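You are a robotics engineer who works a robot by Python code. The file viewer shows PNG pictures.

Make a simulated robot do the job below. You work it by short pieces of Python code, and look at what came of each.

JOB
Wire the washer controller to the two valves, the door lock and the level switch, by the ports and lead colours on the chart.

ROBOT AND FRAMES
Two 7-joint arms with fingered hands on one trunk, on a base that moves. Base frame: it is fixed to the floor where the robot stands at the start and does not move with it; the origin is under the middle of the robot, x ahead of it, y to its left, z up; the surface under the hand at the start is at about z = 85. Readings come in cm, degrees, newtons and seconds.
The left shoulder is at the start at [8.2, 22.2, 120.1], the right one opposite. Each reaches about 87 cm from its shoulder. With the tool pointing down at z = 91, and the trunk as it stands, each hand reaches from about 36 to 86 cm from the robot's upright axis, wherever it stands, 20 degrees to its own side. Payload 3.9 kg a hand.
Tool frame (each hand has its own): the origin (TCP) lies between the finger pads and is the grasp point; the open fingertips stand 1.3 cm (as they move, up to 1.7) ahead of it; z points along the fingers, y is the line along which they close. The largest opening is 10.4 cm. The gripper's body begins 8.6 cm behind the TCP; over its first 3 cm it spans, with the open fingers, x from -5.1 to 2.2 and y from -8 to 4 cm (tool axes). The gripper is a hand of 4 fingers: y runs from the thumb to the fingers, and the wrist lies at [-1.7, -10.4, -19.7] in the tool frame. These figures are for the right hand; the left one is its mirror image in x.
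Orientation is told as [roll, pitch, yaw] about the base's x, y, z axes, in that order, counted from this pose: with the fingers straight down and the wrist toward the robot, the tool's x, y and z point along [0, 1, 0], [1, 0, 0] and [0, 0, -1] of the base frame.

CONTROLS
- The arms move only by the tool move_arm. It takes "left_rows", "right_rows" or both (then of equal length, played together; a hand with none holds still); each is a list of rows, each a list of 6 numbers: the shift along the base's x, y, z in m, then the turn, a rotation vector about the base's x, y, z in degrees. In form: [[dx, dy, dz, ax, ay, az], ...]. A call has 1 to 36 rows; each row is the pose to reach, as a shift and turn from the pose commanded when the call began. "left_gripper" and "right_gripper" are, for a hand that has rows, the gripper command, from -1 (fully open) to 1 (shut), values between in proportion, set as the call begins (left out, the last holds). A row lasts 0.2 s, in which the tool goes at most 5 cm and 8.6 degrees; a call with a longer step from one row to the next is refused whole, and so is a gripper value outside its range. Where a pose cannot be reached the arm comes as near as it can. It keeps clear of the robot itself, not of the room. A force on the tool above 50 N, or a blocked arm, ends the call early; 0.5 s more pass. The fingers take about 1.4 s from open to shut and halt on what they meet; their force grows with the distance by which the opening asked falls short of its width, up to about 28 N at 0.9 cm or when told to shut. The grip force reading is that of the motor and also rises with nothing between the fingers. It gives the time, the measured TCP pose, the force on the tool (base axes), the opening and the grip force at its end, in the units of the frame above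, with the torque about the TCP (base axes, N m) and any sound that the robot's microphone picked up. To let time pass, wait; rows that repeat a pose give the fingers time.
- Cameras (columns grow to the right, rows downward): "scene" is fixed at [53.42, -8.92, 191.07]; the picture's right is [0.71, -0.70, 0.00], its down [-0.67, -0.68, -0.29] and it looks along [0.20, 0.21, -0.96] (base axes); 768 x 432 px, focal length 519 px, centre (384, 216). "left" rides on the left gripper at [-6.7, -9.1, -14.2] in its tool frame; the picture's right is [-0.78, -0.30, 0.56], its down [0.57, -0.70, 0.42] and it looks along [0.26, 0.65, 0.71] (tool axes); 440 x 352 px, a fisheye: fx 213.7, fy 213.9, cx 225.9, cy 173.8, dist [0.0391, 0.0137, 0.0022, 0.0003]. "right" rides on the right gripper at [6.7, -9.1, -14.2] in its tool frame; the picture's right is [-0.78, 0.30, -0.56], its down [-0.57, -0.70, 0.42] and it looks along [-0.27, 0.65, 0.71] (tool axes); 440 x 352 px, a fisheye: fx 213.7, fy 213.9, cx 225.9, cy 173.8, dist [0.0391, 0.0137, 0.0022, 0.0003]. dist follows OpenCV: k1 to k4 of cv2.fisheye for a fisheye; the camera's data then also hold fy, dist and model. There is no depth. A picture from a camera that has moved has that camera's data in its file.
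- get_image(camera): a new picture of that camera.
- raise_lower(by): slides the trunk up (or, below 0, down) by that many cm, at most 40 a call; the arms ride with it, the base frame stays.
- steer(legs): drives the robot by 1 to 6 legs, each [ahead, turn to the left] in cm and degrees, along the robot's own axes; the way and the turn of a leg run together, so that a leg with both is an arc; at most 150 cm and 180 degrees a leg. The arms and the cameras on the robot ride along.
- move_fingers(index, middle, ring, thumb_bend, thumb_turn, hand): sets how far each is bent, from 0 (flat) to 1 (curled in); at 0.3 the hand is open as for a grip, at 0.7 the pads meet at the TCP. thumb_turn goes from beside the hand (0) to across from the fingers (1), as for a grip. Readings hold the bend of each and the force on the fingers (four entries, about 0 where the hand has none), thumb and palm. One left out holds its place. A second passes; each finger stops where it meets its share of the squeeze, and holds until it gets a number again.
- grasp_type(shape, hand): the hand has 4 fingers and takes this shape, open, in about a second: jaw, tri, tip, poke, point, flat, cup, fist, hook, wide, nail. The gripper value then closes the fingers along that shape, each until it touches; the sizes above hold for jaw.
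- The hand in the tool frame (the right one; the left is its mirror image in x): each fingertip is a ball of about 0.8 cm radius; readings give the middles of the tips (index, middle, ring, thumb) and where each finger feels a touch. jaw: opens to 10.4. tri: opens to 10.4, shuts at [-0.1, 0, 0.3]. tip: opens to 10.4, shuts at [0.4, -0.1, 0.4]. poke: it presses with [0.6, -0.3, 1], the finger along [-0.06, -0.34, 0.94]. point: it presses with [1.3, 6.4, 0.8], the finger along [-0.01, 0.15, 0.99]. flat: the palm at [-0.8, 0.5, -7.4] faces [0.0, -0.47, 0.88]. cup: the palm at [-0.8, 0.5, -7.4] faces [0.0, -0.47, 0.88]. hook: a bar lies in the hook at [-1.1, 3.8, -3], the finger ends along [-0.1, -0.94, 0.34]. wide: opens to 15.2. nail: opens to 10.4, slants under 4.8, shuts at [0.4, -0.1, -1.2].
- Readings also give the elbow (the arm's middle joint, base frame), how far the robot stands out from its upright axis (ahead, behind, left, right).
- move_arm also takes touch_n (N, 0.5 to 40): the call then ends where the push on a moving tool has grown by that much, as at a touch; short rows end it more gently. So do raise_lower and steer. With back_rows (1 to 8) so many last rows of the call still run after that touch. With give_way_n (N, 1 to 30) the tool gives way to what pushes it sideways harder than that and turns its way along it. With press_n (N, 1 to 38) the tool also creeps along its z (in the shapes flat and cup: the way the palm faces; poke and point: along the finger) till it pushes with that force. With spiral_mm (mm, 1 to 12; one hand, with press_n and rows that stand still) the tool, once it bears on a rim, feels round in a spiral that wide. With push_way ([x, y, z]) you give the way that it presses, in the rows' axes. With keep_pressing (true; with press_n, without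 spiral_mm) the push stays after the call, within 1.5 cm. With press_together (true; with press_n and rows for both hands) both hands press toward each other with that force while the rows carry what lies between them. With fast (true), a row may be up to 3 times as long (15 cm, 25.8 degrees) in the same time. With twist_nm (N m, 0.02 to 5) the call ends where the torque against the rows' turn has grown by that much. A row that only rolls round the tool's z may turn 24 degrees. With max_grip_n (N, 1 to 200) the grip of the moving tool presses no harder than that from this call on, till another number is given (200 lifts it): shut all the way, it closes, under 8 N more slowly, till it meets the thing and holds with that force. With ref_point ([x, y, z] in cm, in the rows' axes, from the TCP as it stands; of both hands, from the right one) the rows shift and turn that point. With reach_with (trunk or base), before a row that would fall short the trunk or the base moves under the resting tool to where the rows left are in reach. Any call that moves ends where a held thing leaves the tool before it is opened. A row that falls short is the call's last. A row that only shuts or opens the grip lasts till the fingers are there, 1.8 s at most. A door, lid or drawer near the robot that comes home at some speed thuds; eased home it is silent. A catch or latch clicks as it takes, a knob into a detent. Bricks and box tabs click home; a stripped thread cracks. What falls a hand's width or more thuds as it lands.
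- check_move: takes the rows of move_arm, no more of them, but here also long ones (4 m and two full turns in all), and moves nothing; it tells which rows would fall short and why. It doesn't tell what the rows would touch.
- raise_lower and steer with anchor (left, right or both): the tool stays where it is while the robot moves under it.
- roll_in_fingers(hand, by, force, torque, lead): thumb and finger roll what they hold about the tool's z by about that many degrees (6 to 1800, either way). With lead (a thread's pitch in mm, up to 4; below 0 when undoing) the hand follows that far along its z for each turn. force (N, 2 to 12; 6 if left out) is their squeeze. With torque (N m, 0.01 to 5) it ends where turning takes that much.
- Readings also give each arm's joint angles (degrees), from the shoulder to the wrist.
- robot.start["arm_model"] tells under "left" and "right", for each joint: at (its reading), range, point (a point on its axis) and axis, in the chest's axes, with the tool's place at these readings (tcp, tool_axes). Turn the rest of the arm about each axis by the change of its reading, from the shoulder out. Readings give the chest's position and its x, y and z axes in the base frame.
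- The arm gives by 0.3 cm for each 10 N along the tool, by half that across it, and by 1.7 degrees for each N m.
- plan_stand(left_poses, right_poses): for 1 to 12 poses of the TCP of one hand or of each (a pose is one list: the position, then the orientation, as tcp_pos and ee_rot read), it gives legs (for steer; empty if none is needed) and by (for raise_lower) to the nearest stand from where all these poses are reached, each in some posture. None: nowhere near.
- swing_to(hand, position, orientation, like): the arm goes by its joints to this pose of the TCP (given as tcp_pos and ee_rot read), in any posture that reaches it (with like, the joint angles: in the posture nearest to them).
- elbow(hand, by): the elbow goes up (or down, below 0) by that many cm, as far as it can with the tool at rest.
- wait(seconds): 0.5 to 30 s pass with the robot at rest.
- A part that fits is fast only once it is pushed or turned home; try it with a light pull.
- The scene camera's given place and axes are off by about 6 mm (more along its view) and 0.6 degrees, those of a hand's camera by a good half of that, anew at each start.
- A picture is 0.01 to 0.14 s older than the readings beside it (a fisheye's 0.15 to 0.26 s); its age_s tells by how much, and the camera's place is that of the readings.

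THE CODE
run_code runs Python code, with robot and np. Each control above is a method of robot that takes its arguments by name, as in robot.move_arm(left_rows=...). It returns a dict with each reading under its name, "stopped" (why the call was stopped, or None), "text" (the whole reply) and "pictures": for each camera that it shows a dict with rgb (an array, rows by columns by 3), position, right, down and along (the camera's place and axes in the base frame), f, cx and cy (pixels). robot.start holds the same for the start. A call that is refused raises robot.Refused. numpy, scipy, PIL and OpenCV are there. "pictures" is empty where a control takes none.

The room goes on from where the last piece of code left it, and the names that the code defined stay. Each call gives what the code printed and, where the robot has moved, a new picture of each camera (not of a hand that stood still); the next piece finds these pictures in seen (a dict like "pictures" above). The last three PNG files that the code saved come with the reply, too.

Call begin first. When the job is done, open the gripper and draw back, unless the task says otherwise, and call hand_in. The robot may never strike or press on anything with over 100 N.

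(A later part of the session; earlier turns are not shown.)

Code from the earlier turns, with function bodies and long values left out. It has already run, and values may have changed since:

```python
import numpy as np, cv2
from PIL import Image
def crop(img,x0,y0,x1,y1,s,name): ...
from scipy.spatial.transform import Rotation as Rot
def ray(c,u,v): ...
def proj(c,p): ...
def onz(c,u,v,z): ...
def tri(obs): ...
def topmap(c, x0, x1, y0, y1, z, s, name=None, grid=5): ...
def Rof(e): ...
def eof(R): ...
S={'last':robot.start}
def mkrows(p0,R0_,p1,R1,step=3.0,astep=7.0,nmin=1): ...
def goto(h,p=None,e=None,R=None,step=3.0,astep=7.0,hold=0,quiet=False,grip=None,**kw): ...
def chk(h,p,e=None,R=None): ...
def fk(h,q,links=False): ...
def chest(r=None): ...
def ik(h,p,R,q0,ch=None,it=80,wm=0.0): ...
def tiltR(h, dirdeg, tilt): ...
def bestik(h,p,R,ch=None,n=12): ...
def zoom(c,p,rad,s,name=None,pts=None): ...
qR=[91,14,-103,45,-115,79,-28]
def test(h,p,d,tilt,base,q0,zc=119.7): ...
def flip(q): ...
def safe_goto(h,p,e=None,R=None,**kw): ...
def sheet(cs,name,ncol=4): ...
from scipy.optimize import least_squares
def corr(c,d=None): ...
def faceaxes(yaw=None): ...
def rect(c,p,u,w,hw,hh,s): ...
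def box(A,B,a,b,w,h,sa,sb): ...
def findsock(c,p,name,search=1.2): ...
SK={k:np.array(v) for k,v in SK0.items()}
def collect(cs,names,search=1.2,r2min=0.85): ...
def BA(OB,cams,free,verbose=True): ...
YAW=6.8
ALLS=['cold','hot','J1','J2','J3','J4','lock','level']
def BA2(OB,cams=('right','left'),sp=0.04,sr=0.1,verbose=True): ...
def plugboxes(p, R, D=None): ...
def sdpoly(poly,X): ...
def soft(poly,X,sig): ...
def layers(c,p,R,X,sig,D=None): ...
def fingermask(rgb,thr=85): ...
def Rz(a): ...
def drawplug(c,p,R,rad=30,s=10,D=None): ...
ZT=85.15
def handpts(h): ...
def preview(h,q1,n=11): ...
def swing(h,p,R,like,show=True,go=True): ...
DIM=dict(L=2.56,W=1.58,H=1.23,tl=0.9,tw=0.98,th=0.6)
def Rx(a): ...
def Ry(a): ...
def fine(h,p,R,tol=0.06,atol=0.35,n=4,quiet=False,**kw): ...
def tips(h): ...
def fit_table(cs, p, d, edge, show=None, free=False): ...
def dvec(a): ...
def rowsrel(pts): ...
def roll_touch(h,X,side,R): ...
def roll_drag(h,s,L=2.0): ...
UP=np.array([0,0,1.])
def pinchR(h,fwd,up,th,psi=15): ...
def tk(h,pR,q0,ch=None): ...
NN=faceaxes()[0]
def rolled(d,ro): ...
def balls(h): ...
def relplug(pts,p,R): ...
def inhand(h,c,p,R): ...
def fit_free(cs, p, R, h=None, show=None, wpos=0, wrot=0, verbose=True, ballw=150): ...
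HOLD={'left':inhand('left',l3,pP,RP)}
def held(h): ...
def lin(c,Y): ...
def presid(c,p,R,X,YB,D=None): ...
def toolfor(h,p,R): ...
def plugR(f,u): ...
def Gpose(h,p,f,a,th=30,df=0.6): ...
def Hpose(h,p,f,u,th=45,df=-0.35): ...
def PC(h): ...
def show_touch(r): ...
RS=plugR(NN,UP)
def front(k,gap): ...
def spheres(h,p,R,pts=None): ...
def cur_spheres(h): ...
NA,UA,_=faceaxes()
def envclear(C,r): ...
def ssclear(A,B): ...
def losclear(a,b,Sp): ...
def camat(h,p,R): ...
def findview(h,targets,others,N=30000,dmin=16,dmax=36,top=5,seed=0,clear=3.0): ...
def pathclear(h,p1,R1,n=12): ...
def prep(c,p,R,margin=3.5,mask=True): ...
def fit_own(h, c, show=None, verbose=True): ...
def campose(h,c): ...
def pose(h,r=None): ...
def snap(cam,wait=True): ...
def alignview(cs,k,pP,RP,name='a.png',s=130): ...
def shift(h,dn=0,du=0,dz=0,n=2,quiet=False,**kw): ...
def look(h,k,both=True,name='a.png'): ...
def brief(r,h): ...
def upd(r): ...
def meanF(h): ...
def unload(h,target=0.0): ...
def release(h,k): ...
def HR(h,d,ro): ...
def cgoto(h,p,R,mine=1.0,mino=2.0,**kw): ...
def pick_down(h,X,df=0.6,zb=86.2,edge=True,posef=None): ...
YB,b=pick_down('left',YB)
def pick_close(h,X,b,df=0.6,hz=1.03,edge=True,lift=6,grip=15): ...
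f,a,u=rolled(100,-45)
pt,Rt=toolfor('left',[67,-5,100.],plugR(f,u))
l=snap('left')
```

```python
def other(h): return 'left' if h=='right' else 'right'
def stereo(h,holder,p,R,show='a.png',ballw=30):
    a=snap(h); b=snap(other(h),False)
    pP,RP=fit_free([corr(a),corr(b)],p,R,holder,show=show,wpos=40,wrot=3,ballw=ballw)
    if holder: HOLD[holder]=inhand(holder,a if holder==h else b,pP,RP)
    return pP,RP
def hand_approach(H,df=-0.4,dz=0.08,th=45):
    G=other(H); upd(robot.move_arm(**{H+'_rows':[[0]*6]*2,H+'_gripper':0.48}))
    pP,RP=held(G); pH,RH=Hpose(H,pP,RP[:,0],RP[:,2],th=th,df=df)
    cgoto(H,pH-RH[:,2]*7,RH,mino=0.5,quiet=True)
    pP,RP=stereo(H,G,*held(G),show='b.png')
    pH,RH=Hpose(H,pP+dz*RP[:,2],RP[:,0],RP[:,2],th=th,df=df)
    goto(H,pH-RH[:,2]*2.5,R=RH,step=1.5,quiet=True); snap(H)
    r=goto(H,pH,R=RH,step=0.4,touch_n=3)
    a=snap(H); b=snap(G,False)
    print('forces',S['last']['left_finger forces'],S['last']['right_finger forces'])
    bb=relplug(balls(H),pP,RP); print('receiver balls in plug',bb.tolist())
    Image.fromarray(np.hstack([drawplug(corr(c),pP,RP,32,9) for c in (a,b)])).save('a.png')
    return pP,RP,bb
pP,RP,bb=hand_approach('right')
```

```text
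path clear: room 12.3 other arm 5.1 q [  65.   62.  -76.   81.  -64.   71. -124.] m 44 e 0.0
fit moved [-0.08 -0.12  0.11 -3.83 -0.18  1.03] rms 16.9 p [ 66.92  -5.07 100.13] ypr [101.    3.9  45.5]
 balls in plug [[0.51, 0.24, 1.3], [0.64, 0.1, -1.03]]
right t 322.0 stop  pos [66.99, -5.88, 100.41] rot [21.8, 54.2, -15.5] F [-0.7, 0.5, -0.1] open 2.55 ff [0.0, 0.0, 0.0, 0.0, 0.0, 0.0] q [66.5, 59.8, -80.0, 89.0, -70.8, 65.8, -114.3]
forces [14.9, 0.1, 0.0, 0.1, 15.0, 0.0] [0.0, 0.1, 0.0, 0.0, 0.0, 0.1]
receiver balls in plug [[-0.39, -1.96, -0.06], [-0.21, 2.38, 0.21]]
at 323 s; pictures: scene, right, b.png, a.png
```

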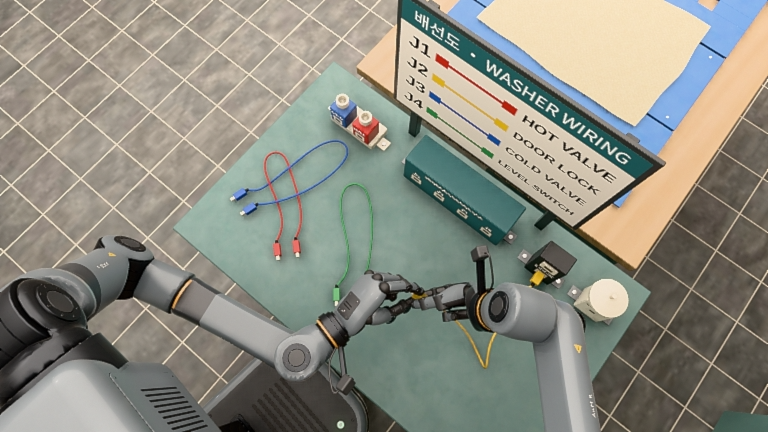

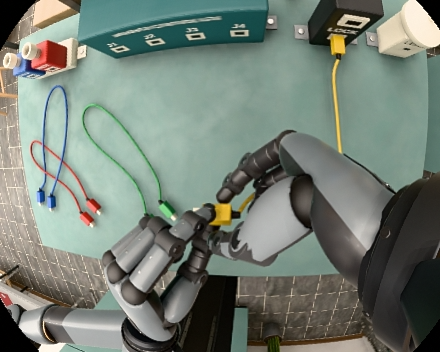

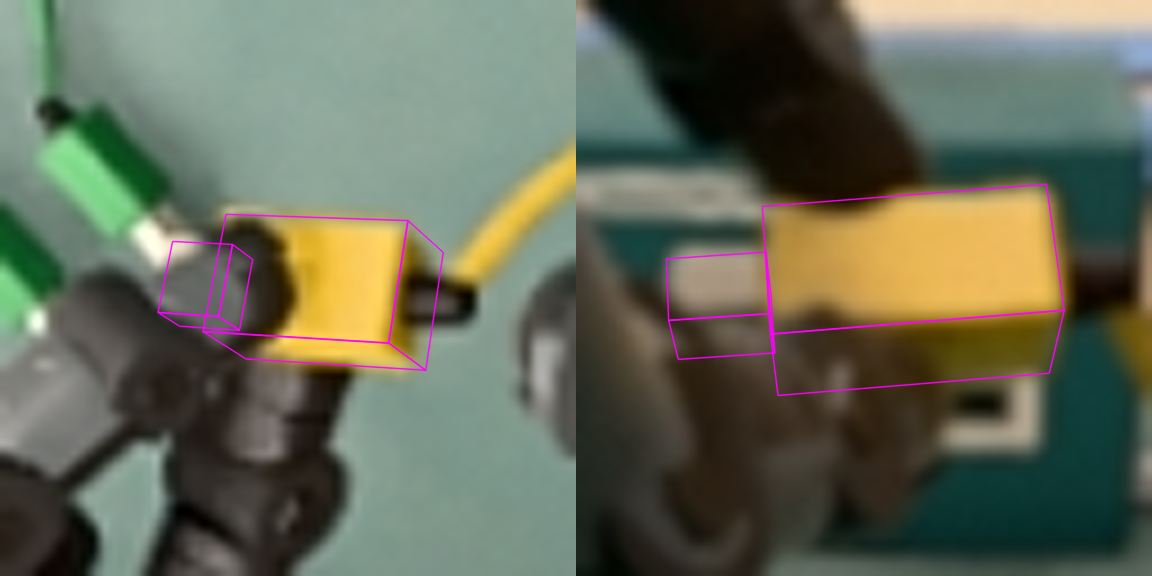

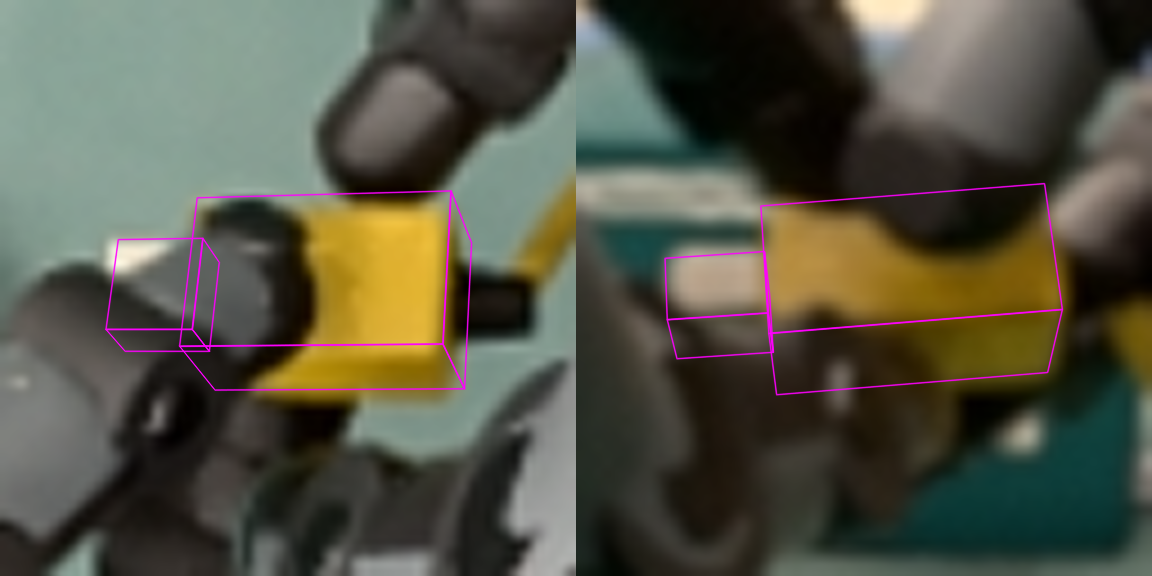

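```python
def hand_take(H,pP,RP,trim):
    G=other(H); d=RP@np.array(trim,float)
    upd(robot.move_arm(**{H+'_rows':rowsrel([d/2,d])}))
    r=upd(robot.move_arm(**{H+'_rows':[[0]*6]*8,H+'_gripper':1},max_grip_n=200)); show_touch(r)
    ff=r[H+'_finger forces']
    if not(ff[0]>8 and ff[4]>8 and 0.8<r[H+'_opening']<1.5): print('grip not sound'); return None
    r=upd(robot.move_arm(**{G+'_rows':[[0]*6]*4,G+'_gripper':0.55})); print(r['stopped'],r[H+'_finger forces'])
    p0,Rc=pose(G)
    goto(G,p0-Rc[:,2]*2.5+RP[:,0]*1.0,step=0.6,quiet=True)
    goto(G,p0-Rc[:,2]*4.5+RP[:,0]*2.5,step=1.5,quiet=True)
    pP,RP=stereo(H,H,pP,RP,ballw=10); show_touch(S['last'])
    print('tips in plug',relplug(tips(H)[[0,3]],*HOLD[H]).tolist())
    return pP,RP
res=hand_take('right',pP,RP,[-0.1,-0.1,-0.05])
```

```text
left_mean force: [-1.04, -1.31, 0.69]
   left_opening: 0.78
   left_grip_force: 14.9
   left_finger forces: [15.2, 0.0, 0.1, 0.1, 15.9, 0.0]
   left_fingertips: [[-0.79, 0.9, 0.38], [1.04, -0.16, -5.75], [2.96, -0.51, -6.37], [-0.03, -1.31, 0.33]]
   left_touch: [[-0.57, 0.51, 0.41], -, -, [-0.26, -0.73, 0.33]]
   right_mean force: [0.79, 1.45, -0.13]
   right_opening: 0.79
   right_grip_force: 27.5
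   right_finger forces: [28.2, 0.1, 0.0, 0.1, 26.1, 0.0]
   right_fingertips: [[0.8, 1.18, 0.45], [-1.07, -0.21, -5.7], [-2.9, -0.5, -6.35], [-0.2, -1.16, 0.29]]
   right_touch: [[0.63, 0.83, 0.35], -, -, [0.0, -0.73, 0.19]]
grip not sound
at 326 s; pictures: scene, right
```

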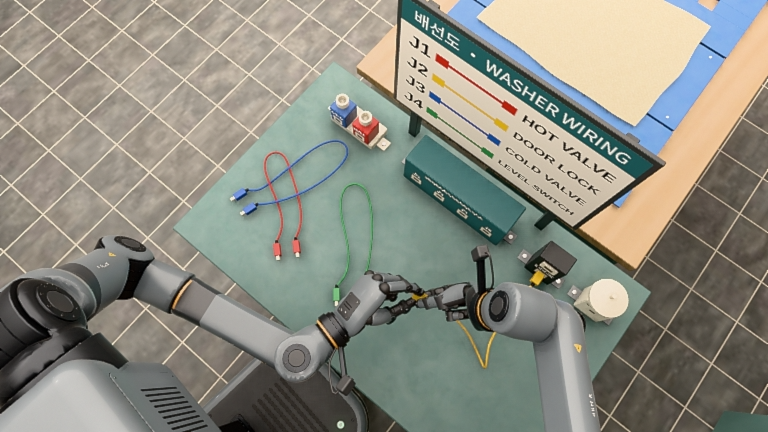

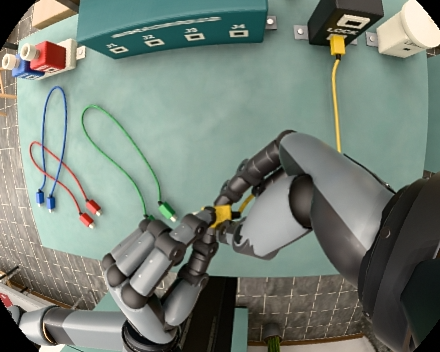

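```python
def hand_free(H,pP,RP):
    G=other(H)
    r=upd(robot.move_arm(**{G+'_rows':[[0]*6]*4,G+'_gripper':0.55})); print(r['stopped'],r[H+'_finger forces'])
    p0,Rc=pose(G)
    goto(G,p0-Rc[:,2]*2.5+RP[:,0]*1.0,step=0.6,quiet=True)
    goto(G,p0-Rc[:,2]*4.5+RP[:,0]*2.5,step=1.5,quiet=True)
    pP,RP=stereo(H,H,pP,RP,ballw=10); print(S['last'][H+'_finger forces'])
    print('tips in plug',relplug(tips(H)[[0,3]],*HOLD[H]).tolist())
    return pP,RP
def hand_take(H,pP,RP,trim):
    d=RP@np.array(trim,float)
    upd(robot.move_arm(**{H+'_rows':rowsrel([d/2,d])}))
    r=upd(robot.move_arm(**{H+'_rows':[[0]*6]*8,H+'_gripper':1},max_grip_n=200)); show_touch(r)
    ff=r[H+'_finger forces']
    if not(ff[0]>8 and ff[4]>8 and 0.7<r[H+'_opening']<1.5): print('grip not sound'); return None
    return hand_free(H,pP,RP)
pP,RP=hand_free('right',pP,RP)
```

```text
None [29.2, 0.0, 0.1, 0.0, 29.1, 0.1]
fit moved [ 0.05  0.15  0.04  1.42  4.12 -3.56] rms 16.8 p [ 66.97  -4.92 100.17] ypr [97.7  1.9 49.3]
 balls in plug [[-0.58, -1.41, 0.07], [-0.71, 1.21, 0.09]]
[28.2, 0.0, 0.0, 0.0, 28.2, 0.0]
tips in plug [[-0.53, -1.4, -0.05], [-0.67, 1.22, -0.03]]
at 331 s; pictures: scene, left, a.png
```

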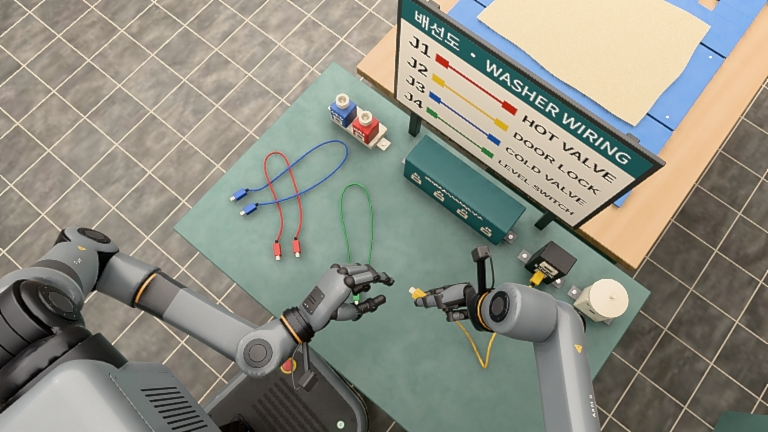

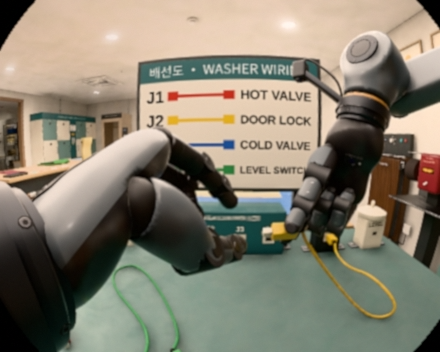

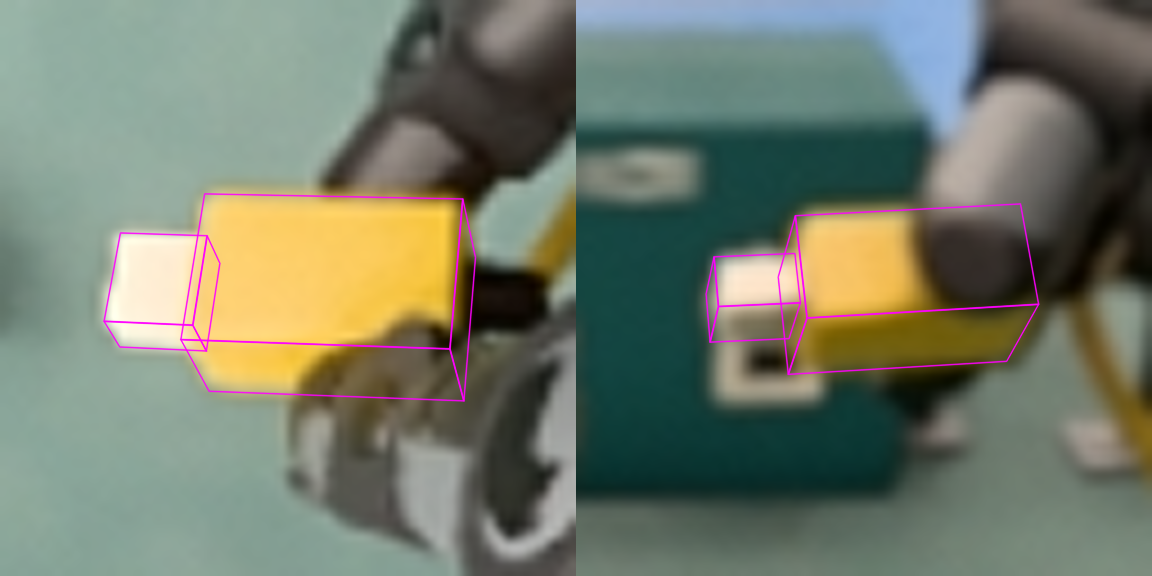

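```python
cgoto('left',[64,30,106],Rof([-20,-40,10]),quiet=True)
pt2,Rt2=toolfor('right',front('J2',-0.9),RS)
for dz in [0,-4,-8]:
    cp,cR=chest(); print(dz,tk('right',(pt2,Rt2),qR,(cp+[0,0,dz],cR)))
```

```text
path clear: room 15.6 other arm 7.2 q [-10. 116. -46. 132. -67. -54. 172.] m 0 e 0.8
0 e0.0 m3 [77, -20, -97, 8, -129, 78, -10] el[49, -4, 121]
-4 e0.0 m13 [86, -10, -105, 28, -116, 83, -4] el[53, -7, 120]
-8 e0.0 m18 [92, -5, -105, 37, -111, 86, -2] el[55, -9, 120]
at 333 s; pictures: scene, left
```

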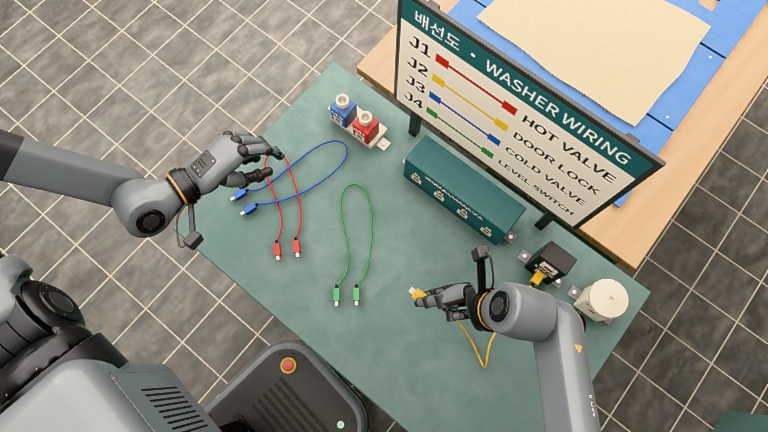

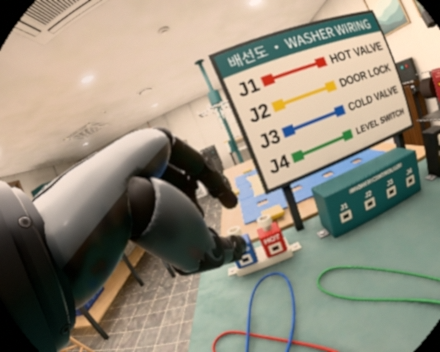

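```python
pt,Rt=toolfor('right',front('J4',13)+[0,0,14],RS)
cgoto('right',pt,Rt,step=1.5,astep=4)
print(envclear(*cur_spheres('left')),envclear(*cur_spheres('right')),S['last']['left_joint angles'])
r=upd(robot.raise_lower(by=-8)); brief(r,'right'); S['cp']={}
pt,Rt=toolfor('right',front('J2',4),RS)
cgoto('right',pt,Rt,step=1.2,astep=4)
c=snap('right'); pP,RP=fit_own('right',c,'a.png')
others=[cur_spheres('right'),spheres('right',pt2,Rt2)]
V=findview('left',[SK['J2']-NN*1.0,SK['J2']-NN*0.3],others,dmax=42)
```

```text
path clear: room 13.3 other arm 16.9 q [  86.   35.  -90.  102. -125.  107.   16.] m 8 e 0.0
right t 338.8 stop  pos [71.4, -6.29, 102.8] rot [40.8, 7.1, -95.3] F [-0.5, 0.0, -0.5] open 0.74 ff [28.6, 0.0, 0.0, 0.1, 28.5, 0.0] q [86.8, 34.0, -92.2, 101.4, -124.9, 105.2, 17.6]
18.5810391896184 16.647684956273288 [4.1, 112.2, -60.9, 131.2, -68.3, -53.3, 171.6]
right t 340.3 stop  pos [71.4, -6.42, 94.89] rot [40.8, 7.2, -95.2] F [-0.2, -0.3, 0.4] open 0.74 ff [28.4, 0.1, 0.1, 0.0, 28.6, 0.1] q [86.5, 34.0, -92.3, 101.5, -125.2, 105.1, 17.6]
path clear: room 2.7 other arm 7.0 q [  84.    3.  -90.   55. -130.   97.    5.] m 18 e 0.0
right t 343.6 stop  pos [79.01, 6.62, 88.86] rot [40.3, 7.2, -95.0] F [0.1, -1.0, -0.5] open 0.74 ff [27.1, 0.1, 0.1, 0.0, 27.0, 0.1] q [84.5, 2.2, -93.1, 54.2, -127.4, 94.8, 5.2]
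own fit: moved [-0.03  0.12 -0.07] turned [-4.5 -1.2  2.5] tip moved [-0.03  0.22 -0.03]
at 344 s; pictures: scene, right, left, a.png
```

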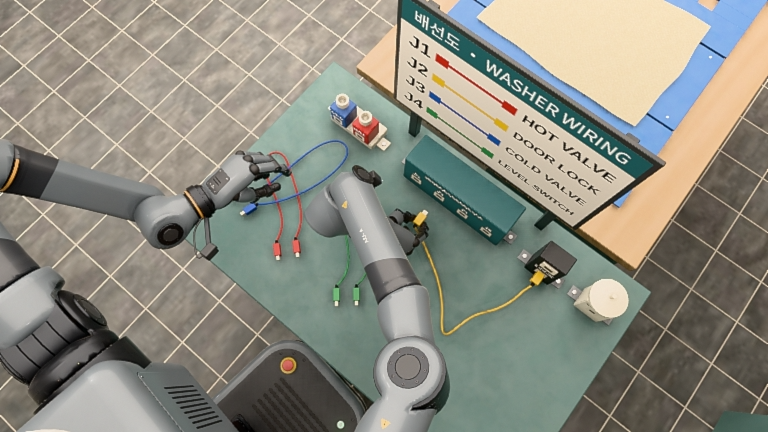

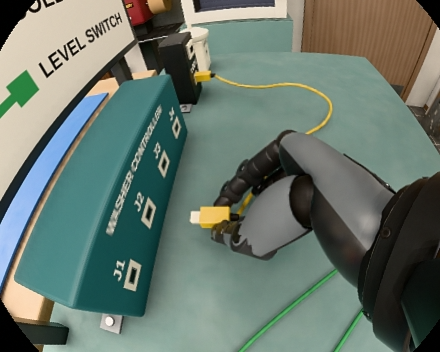

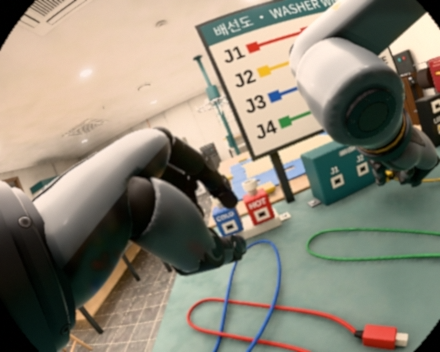

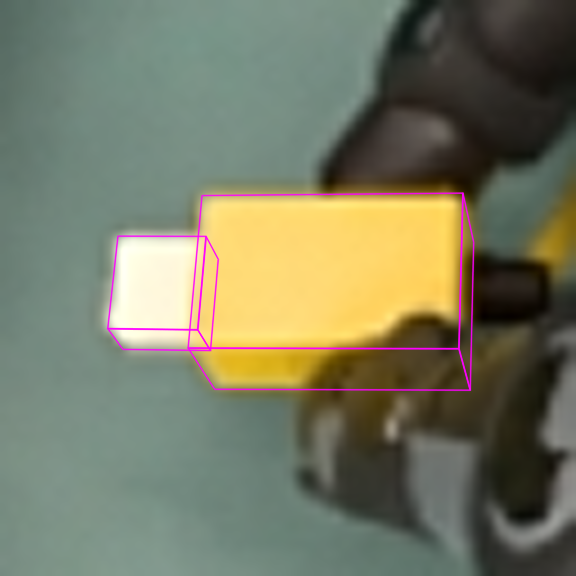

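```python
def sockfix(c,k,names=None):
    # how far the camera's reported place is off, from the sockets that it sees (n,u only; z if several are seen)
    cc=corr(c); O=[]
    for kk in (names or ALLS):
        if np.linalg.norm(SK[kk]-cc['position'])>32: continue
        d=findsock(cc,SK[kk],kk,0.8)
        if d and d['r2']>0.93: O.append((kk,d['uv']))
    def f(x):
        return np.concatenate([(proj(cc,SK[kk]+x[0]*NA+x[1]*UA+x[2]*UP)-uv)/0.15 for kk,uv in O]+[x/np.array([.15,.12,.1])])
    if not O: return np.zeros(3),[]
    o=least_squares(f,np.zeros(3)); return o.x,[kk for kk,_ in O]
def look(h,k,both=False,name='a.png',update=False):
    c=snap(h); cs=[c]+([snap(other(h),False)] if both else [])
    pP,RP=fit_own(h,c); tip=pP+RP[:,0]*2.18
    if update: HOLD[h]=inhand(h,c,pP,RP)
    off,used=sockfix(c,k)
    rel=np.array([(tip-SK[k])@v for v in (NA,UA,UP)])
    print('tip rel socket n,u,z: by pose',np.round(rel,2),'by picture',np.round(rel-off,2),used,'ypr',np.round(Rot.from_matrix(RP).as_euler('ZYX',degrees=True)-[YAW,0,0],1))
    alignview(cs,k,pP,RP,name); return rel-off,pP,RP
HOLD['right']=inhand('right',c,pP,RP)
pt,Rt=toolfor('right',front('J2',1.5),RS)
goto('right',pt,R=Rt,step=0.8)
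rel,pP,RP=look('right','J2',name='b.png')
shift('right',-0.6-rel[0],-rel[1],-rel[2],n=3)
rel,pP,RP=look('right','J2')
```

```text
right t 345.3 stop  pos [81.29, 6.94, 88.87] rot [38.4, 11.4, -97.9] F [0.2, -0.3, -0.7] open 0.74 ff [27.1, 0.0, 0.1, 0.0, 27.1, 0.0] q [84.0, 1.1, -90.3, 46.8, -126.1, 91.3, 2.2]
own fit: moved [-0.02  0.01 -0.02] turned [-1.7  0.4  0.6] tip moved [-0.02  0.03 -0.03]
tip rel socket n,u,z: by pose [-1.82 -0.25 -0.21] by picture [-1.81 -0.01 -0.19] ['J1', 'J2', 'J3'] ypr [ 0.6  0.4 -1.7]
right t 346.6 stop  pos [82.66, 7.1, 89.11] rot [38.4, 11.2, -97.8] F [-0.4, -0.2, -0.1] open 0.74 ff [27.3, 0.0, 0.1, 0.0, 27.3, 0.1] q [84.2, -0.6, -89.8, 42.4, -126.2, 90.0, -0.5]
own fit: moved [-0.05  0.02 -0.03] turned [-1.3  2.5  0.9] tip moved [-0.05  0.05 -0.12]
tip rel socket n,u,z: by pose [-0.48 -0.12  0.08] by picture [-0.6  -0.06 -0.02] ['J1', 'J2', 'J3'] ypr [ 0.9  2.3 -1.3]
at 347 s; pictures: scene, right, b.png, a.png
```

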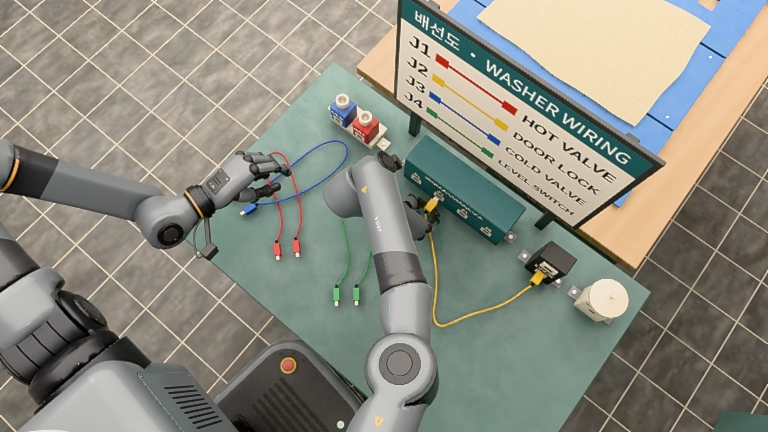

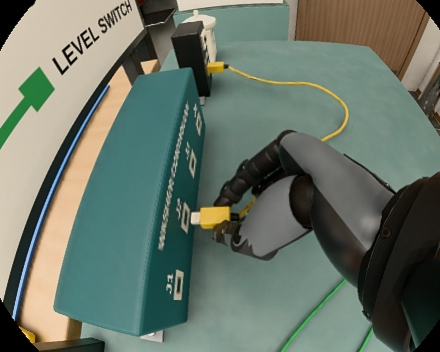

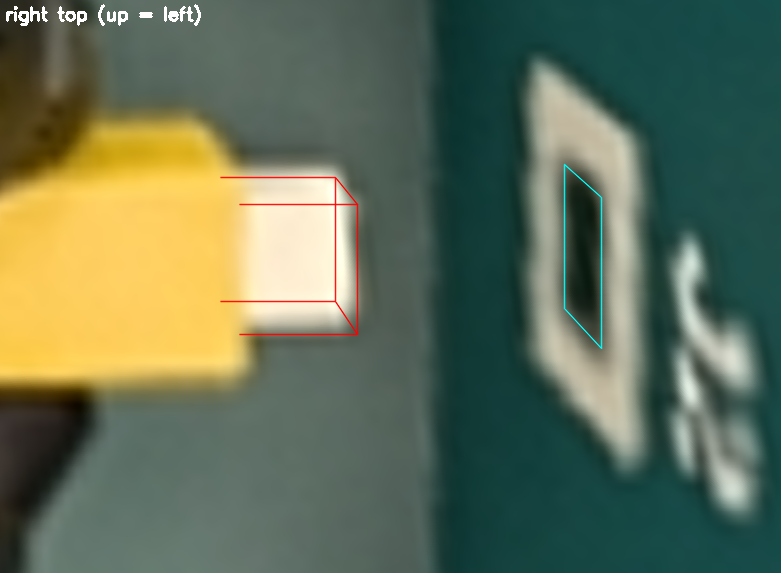

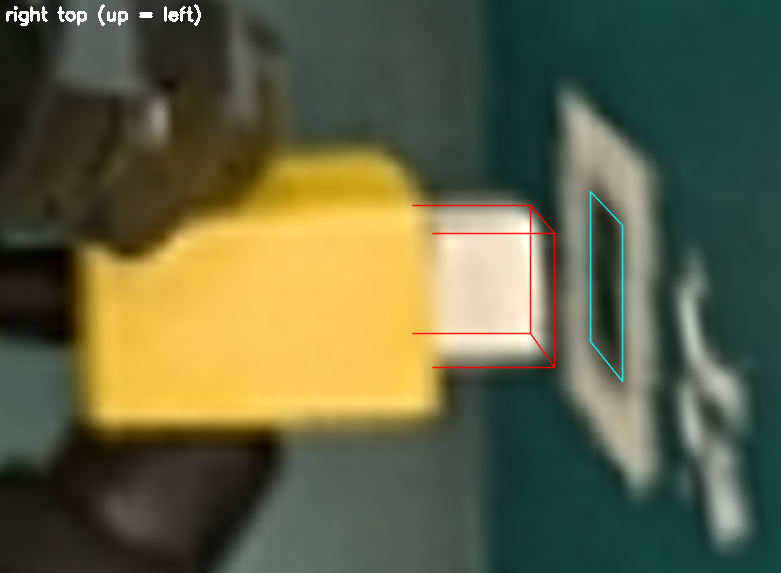

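```python
shift('right',0.1,0.06,0.0,n=1,quiet=True)
r=shift('right',1.5,n=22,touch_n=4)
rel,pP,RP=look('right','J2'); print(meanF('right'))
```

```text
right t 351.2 stop stopped in row 16 (right hand): the force on the tool changed by as much as was asked; the pos [83.4, 7.14, 89.19] rot [38.4, 11.3, -97.8] F [-1.6, -0.7, -1.4] open 0.75 ff [28.6, 0.0, 0.1, 0.0, 28.1, 0.0] q [82.8, -2.0, -86.8, 38.8, -129.7, 89.6, -2.8]
own fit: moved [-0.08  0.02 -0.03] turned [-1.3  4.3  1.1] tip moved [-0.08  0.06 -0.19]
tip rel socket n,u,z: by pose [ 0.22 -0.17 -0.14] by picture [ 0.21 -0.02 -0.13] ['J1'] ypr [ 1.1  4.4 -1.4]
[-1.83669163  0.70750536 -0.27      ]
at 353 s; pictures: scene, right, a.png
```

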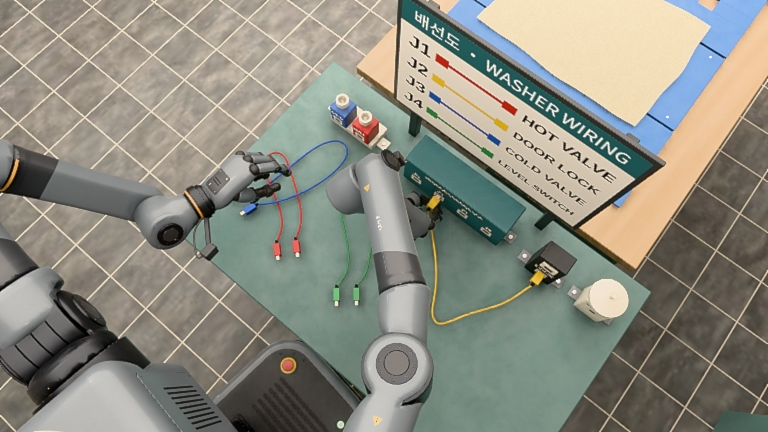

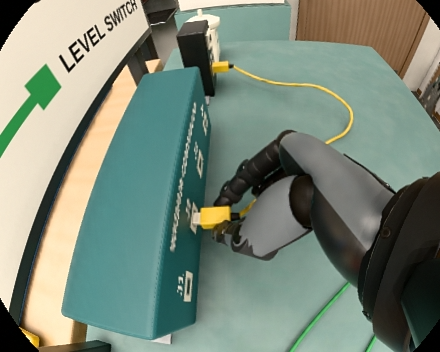

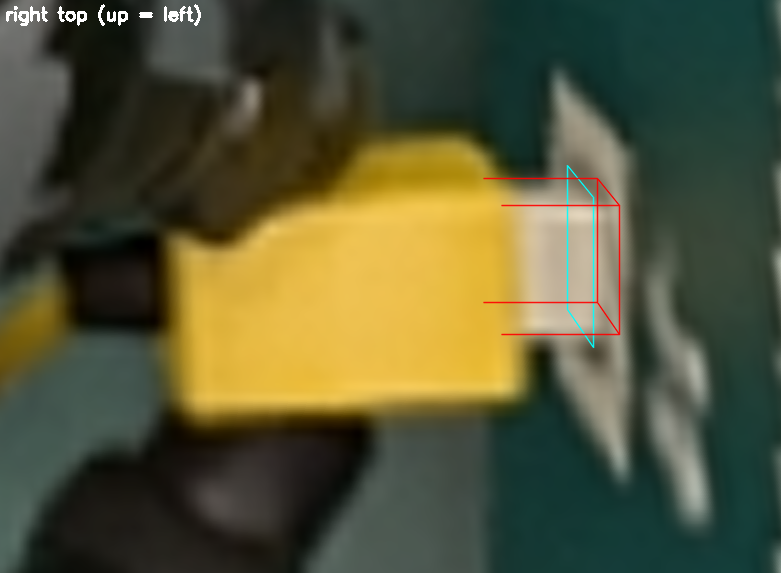

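```python
def press(h,N,rows=10):
    r=upd(robot.move_arm(**{h+'_rows':[[0]*6]*rows},press_n=N,push_way=list(NA))); brief(r,h); return 'snap' in r['text'] or 'click' in r['text']
press('right',9)
rel,pP,RP=look('right','J2'); print(meanF('right'))
```

```text
right t 354.8 stop  pos [83.57, 7.14, 89.15] rot [38.2, 11.1, -98.1] F [-8.7, -2.4, 0.4] open 0.75 ff [29.9, 0.0, 0.0, 0.0, 28.5, 0.1] q [82.8, -3.0, -86.6, 36.8, -129.7, 89.2, -3.8]
own fit: moved [-0.17  0.   -0.03] turned [-0.6 15.5 -3.7] tip moved [-0.25 -0.14 -0.61]
tip rel socket n,u,z: by pose [ 0.35 -0.06 -0.41] by picture [ 0.24  0.15 -0.41] ['J1'] ypr [-4.  15.6 -1.3]
[-9.06362599  1.26573451 -0.62      ]
at 356 s; pictures: scene, a.png
```

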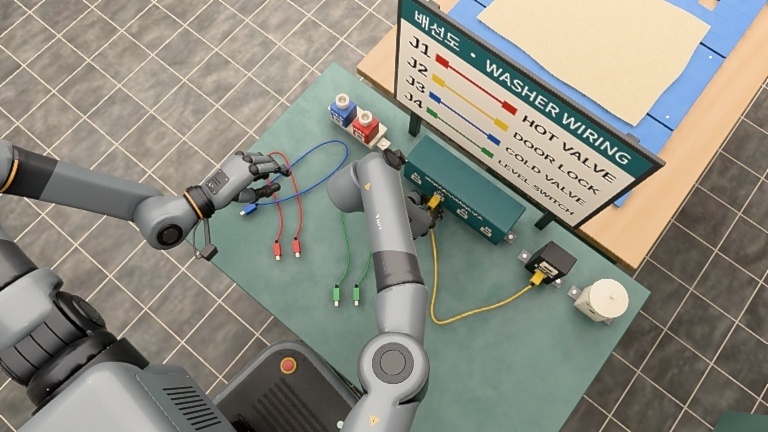

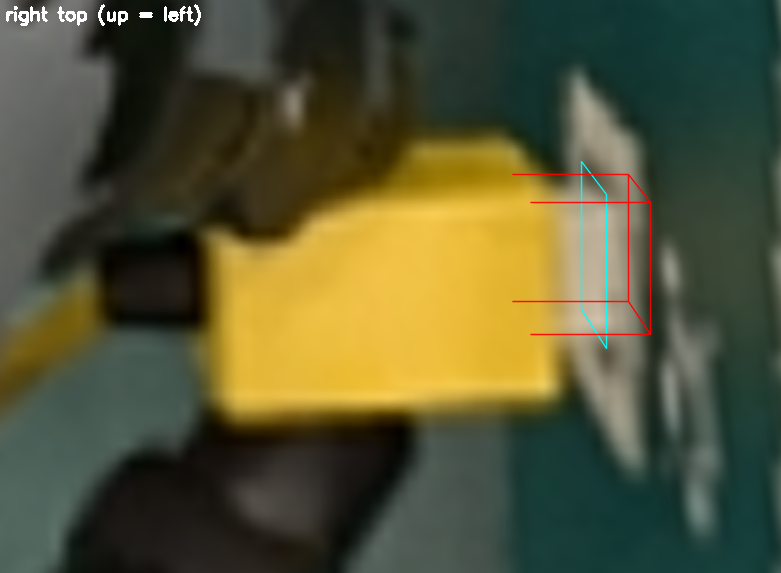

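```python
sn=press('right',16,12)
rel,pP,RP=look('right','J2'); print(meanF('right'),sn)
```

```text
!! 358.7 heard: snap
right t 358.7 stop  pos [84.14, 7.29, 89.02] rot [38.1, 11.2, -98.1] F [-14.5, -3.8, -3.8] open 0.75 ff [31.0, 0.0, 0.0, 0.0, 29.3, 0.0] q [82.8, -4.8, -86.2, 32.7, -129.8, 87.9, -5.7]
   >> heard: snap
own fit: moved [-0.11 -0.02 -0.02] turned [ 0.3  1.7 -0.3] tip moved [-0.11 -0.04 -0.08]
tip rel socket n,u,z: by pose [ 1.01 -0.24 -0.01] by picture [ 0.95 -0.01 -0.01] ['J1'] ypr [-0.4  2.1  0.2]
[-15.75153356   1.94866378  -2.2       ] True
at 360 s; pictures: scene, right, a.png
```

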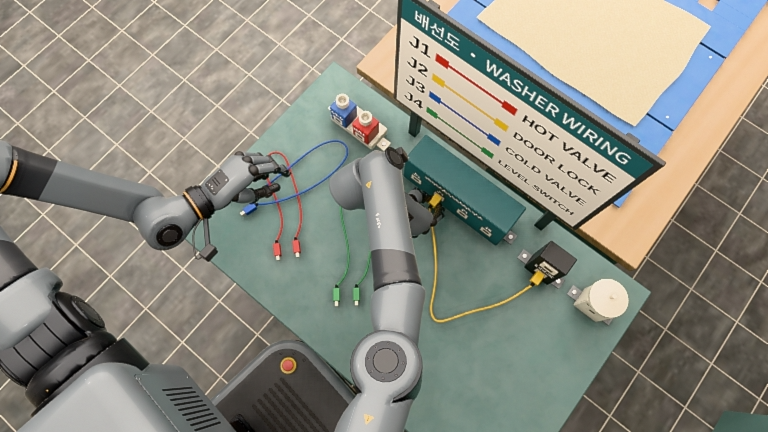

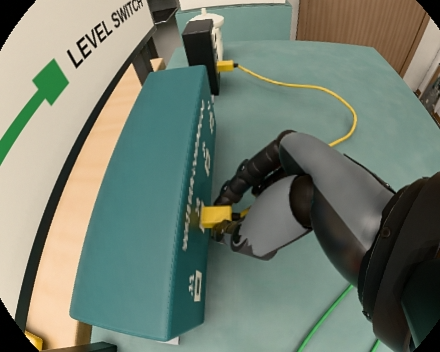

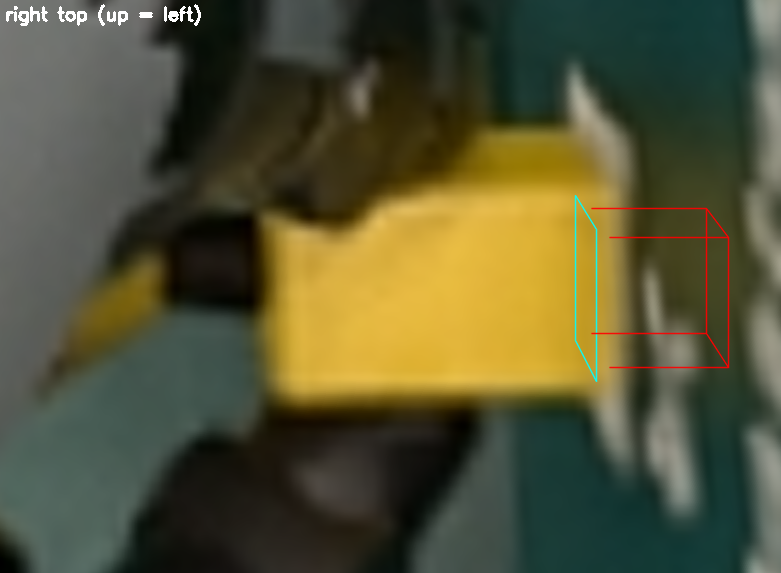

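```python
def release(h,k):
    shift(h,0.55,quiet=True); print(' F',np.round(meanF(h),1))
    shift(h,-0.35,quiet=True); print(' F',np.round(meanF(h),1))
    r=upd(robot.move_arm(**{h+'_rows':[[0]*6]*4,h+'_gripper':0.48})); print(' open',r[h+'_opening'],r[h+'_finger forces'],r['stopped'])
    r=shift(h,-1.0,0,2.5,n=6,touch_n=4)
    if r['stopped']: return None
    r=shift(h,-4.0,0,3,n=4,quiet=True)
    c=snap(h); zoom(corr(c),SK[k]-NA*1.3,45,8,'a.png'); return c
unload('right',2.0)
c=release('right','J2')
```

```text
F n,u,z [-15.8   1.9  -2.8] n 84.31
  F n,u,z [-10.1   0.2  -3.2] n 84.29
  F n,u,z [-5.4 -0.4 -3. ] n 84.28
  F n,u,z [-0.4 -0.6 -2.7] n 84.23
  F n,u,z [ 0.  -0.8 -2.4] n 84.24
  F n,u,z [ 3.8 -1.  -1.9] n 84.25
 F [-6.7  0.4 -3.2]
 F [-0.7  1.4 -3.1]
 open 2.61 [0.0, 0.1, 0.0, 0.0, 0.0, 0.1] None
right t 374.3 stop  pos [83.12, 7.14, 91.75] rot [38.5, 11.3, -97.8] F [0.5, -0.5, -0.4] open 2.61 ff [0.0, 0.1, 0.0, 0.0, 0.1, 0.1] q [85.2, 1.2, -86.4, 44.5, -127.9, 92.5, -1.8]
at 376 s; pictures: scene, right, a.png
```

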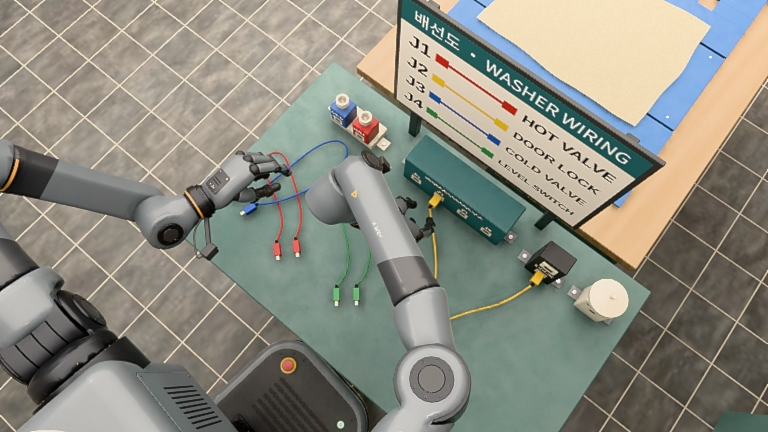

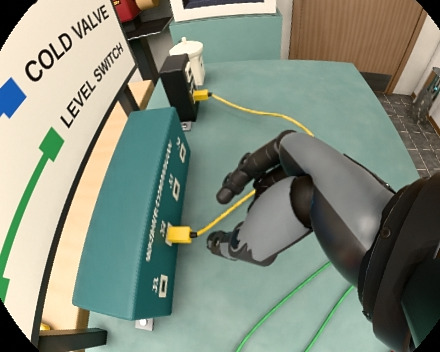

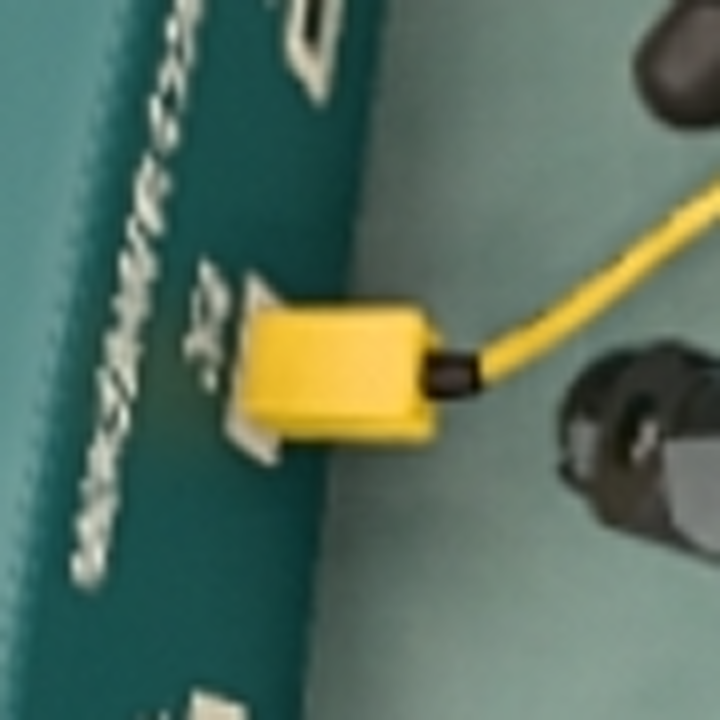

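```python
p0,Rc=pose('right')
cgoto('right',[74,-4,98],Rc,quiet=True)
r=upd(robot.raise_lower(by=8)); S['cp']={}
GR1=np.array([60.14,4.88,227.4]); GR2=np.array([57.25,7.56,227.6])
def Tpose(h,X,zb=86.2,th=15,df=0.0):
    f=dvec(X[2]); R=pinchR(h,f,UP,th,20); return np.r_[X[:2],zb]+df*f-R@PC(h),R
for th in [0,15]:
    for X in [GR1,GR2,[60,0,170],[60,-1,115]]:
        print(th,X,tk('right',Tpose('right',np.array(X,float),th=th),[40,40,-50,100,110,-80,-60]))
print(tk('left',Gpose('left',[60,-1,86.2],dvec(115),UP),[9,8,-68,98,-26,-81,123]))
print(S['last']['right_joint angles'],S['last']['left_joint angles'])
p,R=Tpose('right',np.array([62,-8,160.]))
swing('right',p+[0,0,16],R,[40,50,-50,100,100,-70,-30],go=False)
```

```text
path clear: room 6.3 other arm 10.3 q [  87.   33.  -87.   95. -122.  104.   13.] m 11 e 0.0
0 [ 60.14   4.88 227.4 ] e0.0 m45 [42, 31, -67, 99, 80, -62, -56] el[48, -32, 114]
0 [ 57.25   7.56 227.6 ] e0.0 m42 [41, 29, -70, 102, 76, -61, -50] el[48, -31, 113]
0 [60, 0, 170] e0.0 m26 [17, 41, -62, 118, 27, -50, 11] el[37, -39, 110]
0 [60, -1, 115] e0.0 m31 [-3, 20, -56, 113, -22, -72, 56] el[27, -30, 103]
15 [ 60.14   4.88 227.4 ] e0.0 m43 [51, 24, -71, 86, 90, -72, -51] el[52, -28, 116]
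15 [ 57.25   7.56 227.6 ] e0.0 m45 [50, 22, -73, 89, 87, -70, -46] el[51, -27, 115]
15 [60, 0, 170] e0.0 m31 [29, 44, -64, 113, 53, -50, 9] el[42, -39, 113]
15 [60, -1, 115] e0.0 m27 [-1, 28, -53, 117, -4, -64, 61] el[28, -34, 105]
e0.0 m34 [-14, 12, -54, 110, -35, -70, 110] el[21, 26, 103]
[89.9, 32.8, -89.9, 94.8, -119.1, 102.0, 14.7] [-5.8, 110.0, -51.3, 129.5, -68.6, -53.3, 170.8]
ik 0.0 10 [ 32.  68. -47. 134.  70. -57.  21.]
0.0 tcp [ 74.  -4. 106.] minz 104.0 max n 74.0 cam [ 71.   2. 123.] elbow [ 58. -26. 135.]
0.1 tcp [ 66.   2. 102.] minz 101.0 max n 69.0 cam [ 69.   2. 120.] elbow [ 57. -29. 133.]
0.2 tcp [ 59.   9. 104.] minz 104.0 max n 67.0 cam [ 67.   1. 118.] elbow [ 56. -31. 131.]
0.3 tcp [ 55.  15. 111.] minz 109.0 max n 64.0 cam [ 65.   1. 118.] elbow [ 55. -34. 129.]
0.4 tcp [ 57.  17. 119.] minz 117.0 max n 63.0 cam [ 63.  -0. 119.] elbow [ 53. -36. 127.]
0.5 tcp [ 63.  16. 124.] minz 120.0 max n 66.0 cam [ 63.  -1. 120.] elbow [ 52. -38. 125.]
0.6 tcp [ 70.  12. 125.] minz 120.0 max n 71.0 cam [ 62.  -3. 120.] elbow [ 50. -40. 124.]
0.7 tcp [ 75.   7. 122.] minz 120.0 max n 76.0 cam [ 62.  -6. 120.] elbow [ 47. -42. 123.]
0.8 tcp [ 75.   1. 115.] minz 114.0 max n 79.0 cam [ 60.  -8. 120.] elbow [ 45. -44. 123.]
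0.9 tcp [ 71.  -4. 108.] minz 107.0 max n 76.0 cam [ 58. -10. 119.] elbow [ 43. -46. 123.]
1.0 tcp [ 62.  -8. 102.] minz 101.0 max n 68.0 cam [ 55. -12. 119.] elbow [ 40. -47. 123.]
at 379 s; pictures: scene, right, left
```

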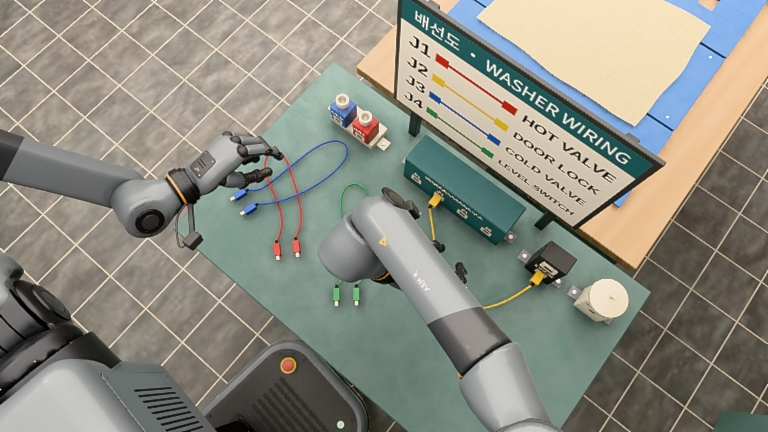

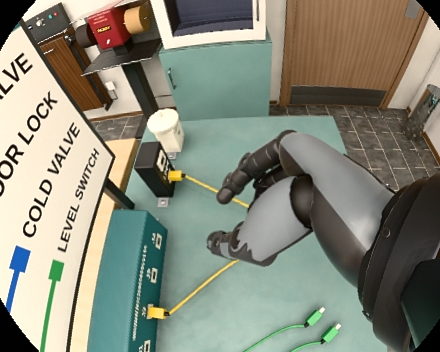

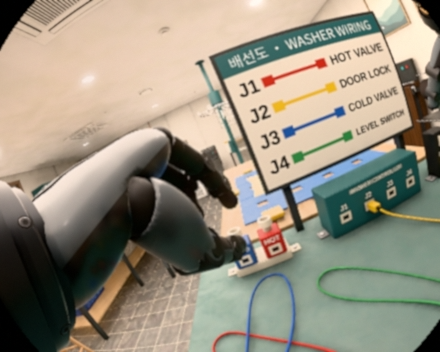

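```python
for P_ in [[60,2],[60,12],[60,25]]:
    q0=[9,8,-68,98,-26,-81,123]
    for d in [130,150,170,190,210,228]:
        pR=Gpose('left',np.r_[P_,86.2],dvec(d),UP)
        print(P_,d,tk('left',pR,[9,8,-60,98,-26,-81,140]),'|',tk('left',pR,[80,40,-100,90,-120,70,0]))
```

```text
[60, 2] 130 e0.0 m30 [-19, 7, -51, 108, -44, -75, 119] el[19, 23, 104] | e0.0 m25 [90, 17, -122, 108, -136, 74, 20] el[58, 20, 132]
[60, 2] 150 e0.0 m18 [-20, -5, -50, 99, -54, -84, 134] el[19, 17, 104] | e0.0 m28 [89, 12, -119, 100, -122, 79, 29] el[57, 18, 130]
[60, 2] 170 e0.0 m9 [-18, -14, -48, 89, -59, -94, 150] el[21, 13, 105] | e0.0 m31 [86, 9, -116, 90, -110, 84, 36] el[57, 16, 128]
[60, 2] 190 e0.0 m0 [-12, -23, -43, 79, -57, -104, 167] el[24, 9, 106] | e0.0 m27 [83, 7, -113, 79, -99, 88, 43] el[57, 16, 127]
[60, 2] 210 e9.8 m0 [-3, -23, -34, 69, -52, -113, 172] el[28, 10, 105] | e0.0 m25 [80, 6, -110, 68, -91, 90, 50] el[56, 16, 125]
[60, 2] 228 e19.8 m0 [6, -23, -19, 63, -53, -115, 172] el[32, 10, 106] | e0.0 m23 [76, 6, -107, 60, -85, 92, 57] el[56, 16, 123]
[60, 12] 130 e0.0 m26 [-25, 18, -41, 118, -35, -68, 114] el[16, 29, 105] | e0.0 m12 [83, 39, -124, 120, -152, 74, 15] el[56, 31, 131]
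[60, 12] 150 e0.0 m27 [-27, 4, -41, 111, -48, -77, 126] el[16, 22, 105] | e0.0 m24 [85, 30, -123, 113, -135, 79, 29] el[57, 27, 131]
[60, 12] 170 e0.0 m16 [-24, -7, -40, 103, -56, -87, 140] el[18, 17, 105] | e0.0 m28 [84, 26, -119, 104, -120, 82, 38] el[58, 25, 129]
[60, 12] 190 e0.0 m7 [-19, -16, -36, 94, -59, -98, 155] el[21, 13, 105] | e0.0 m30 [81, 24, -115, 95, -108, 85, 45] el[57, 24, 128]
[60, 12] 210 e0.0 m0 [-11, -23, -30, 85, -57, -108, 171] el[25, 10, 105] | e0.0 m28 [78, 23, -112, 86, -98, 87, 52] el[57, 24, 127]
[60, 12] 228 e8.8 m0 [-2, -23, -19, 77, -55, -114, 172] el[29, 10, 105] | e0.0 m27 [75, 24, -108, 78, -90, 88, 58] el[57, 25, 125]
[60, 25] 130 e0.0 m20 [-31, 34, -26, 124, -17, -58, 111] el[14, 37, 110] | e3.9 m0 [49, 80, -96, 128, -164, 62, -16] el[40, 49, 129]
[60, 25] 150 e0.0 m24 [-31, 15, -26, 120, -33, -68, 117] el[13, 27, 106] | e0.0 m7 [68, 66, -114, 124, -157, 76, 10] el[48, 44, 130]
[60, 25] 170 e0.0 m24 [-29, 1, -25, 114, -45, -79, 129] el[15, 21, 105] | e0.0 m24 [74, 55, -116, 117, -140, 81, 27] el[52, 39, 130]
[60, 25] 190 e0.0 m15 [-23, -8, -23, 107, -52, -90, 143] el[19, 17, 104] | e0.0 m31 [74, 50, -114, 108, -124, 84, 37] el[53, 37, 129]
[60, 25] 210 e0.0 m7 [-15, -16, -18, 98, -55, -100, 156] el[23, 13, 104] | e0.0 m29 [73, 47, -110, 99, -111, 86, 45] el[54, 36, 128]
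[60, 25] 228 e0.0 m0 [-6, -23, -9, 90, -56, -108, 169] el[27, 11, 105] | e0.0 m28 [71, 46, -107, 91, -100, 87, 52] el[54, 36, 127]
at 379 s; pictures: none, as the robot has not moved
```

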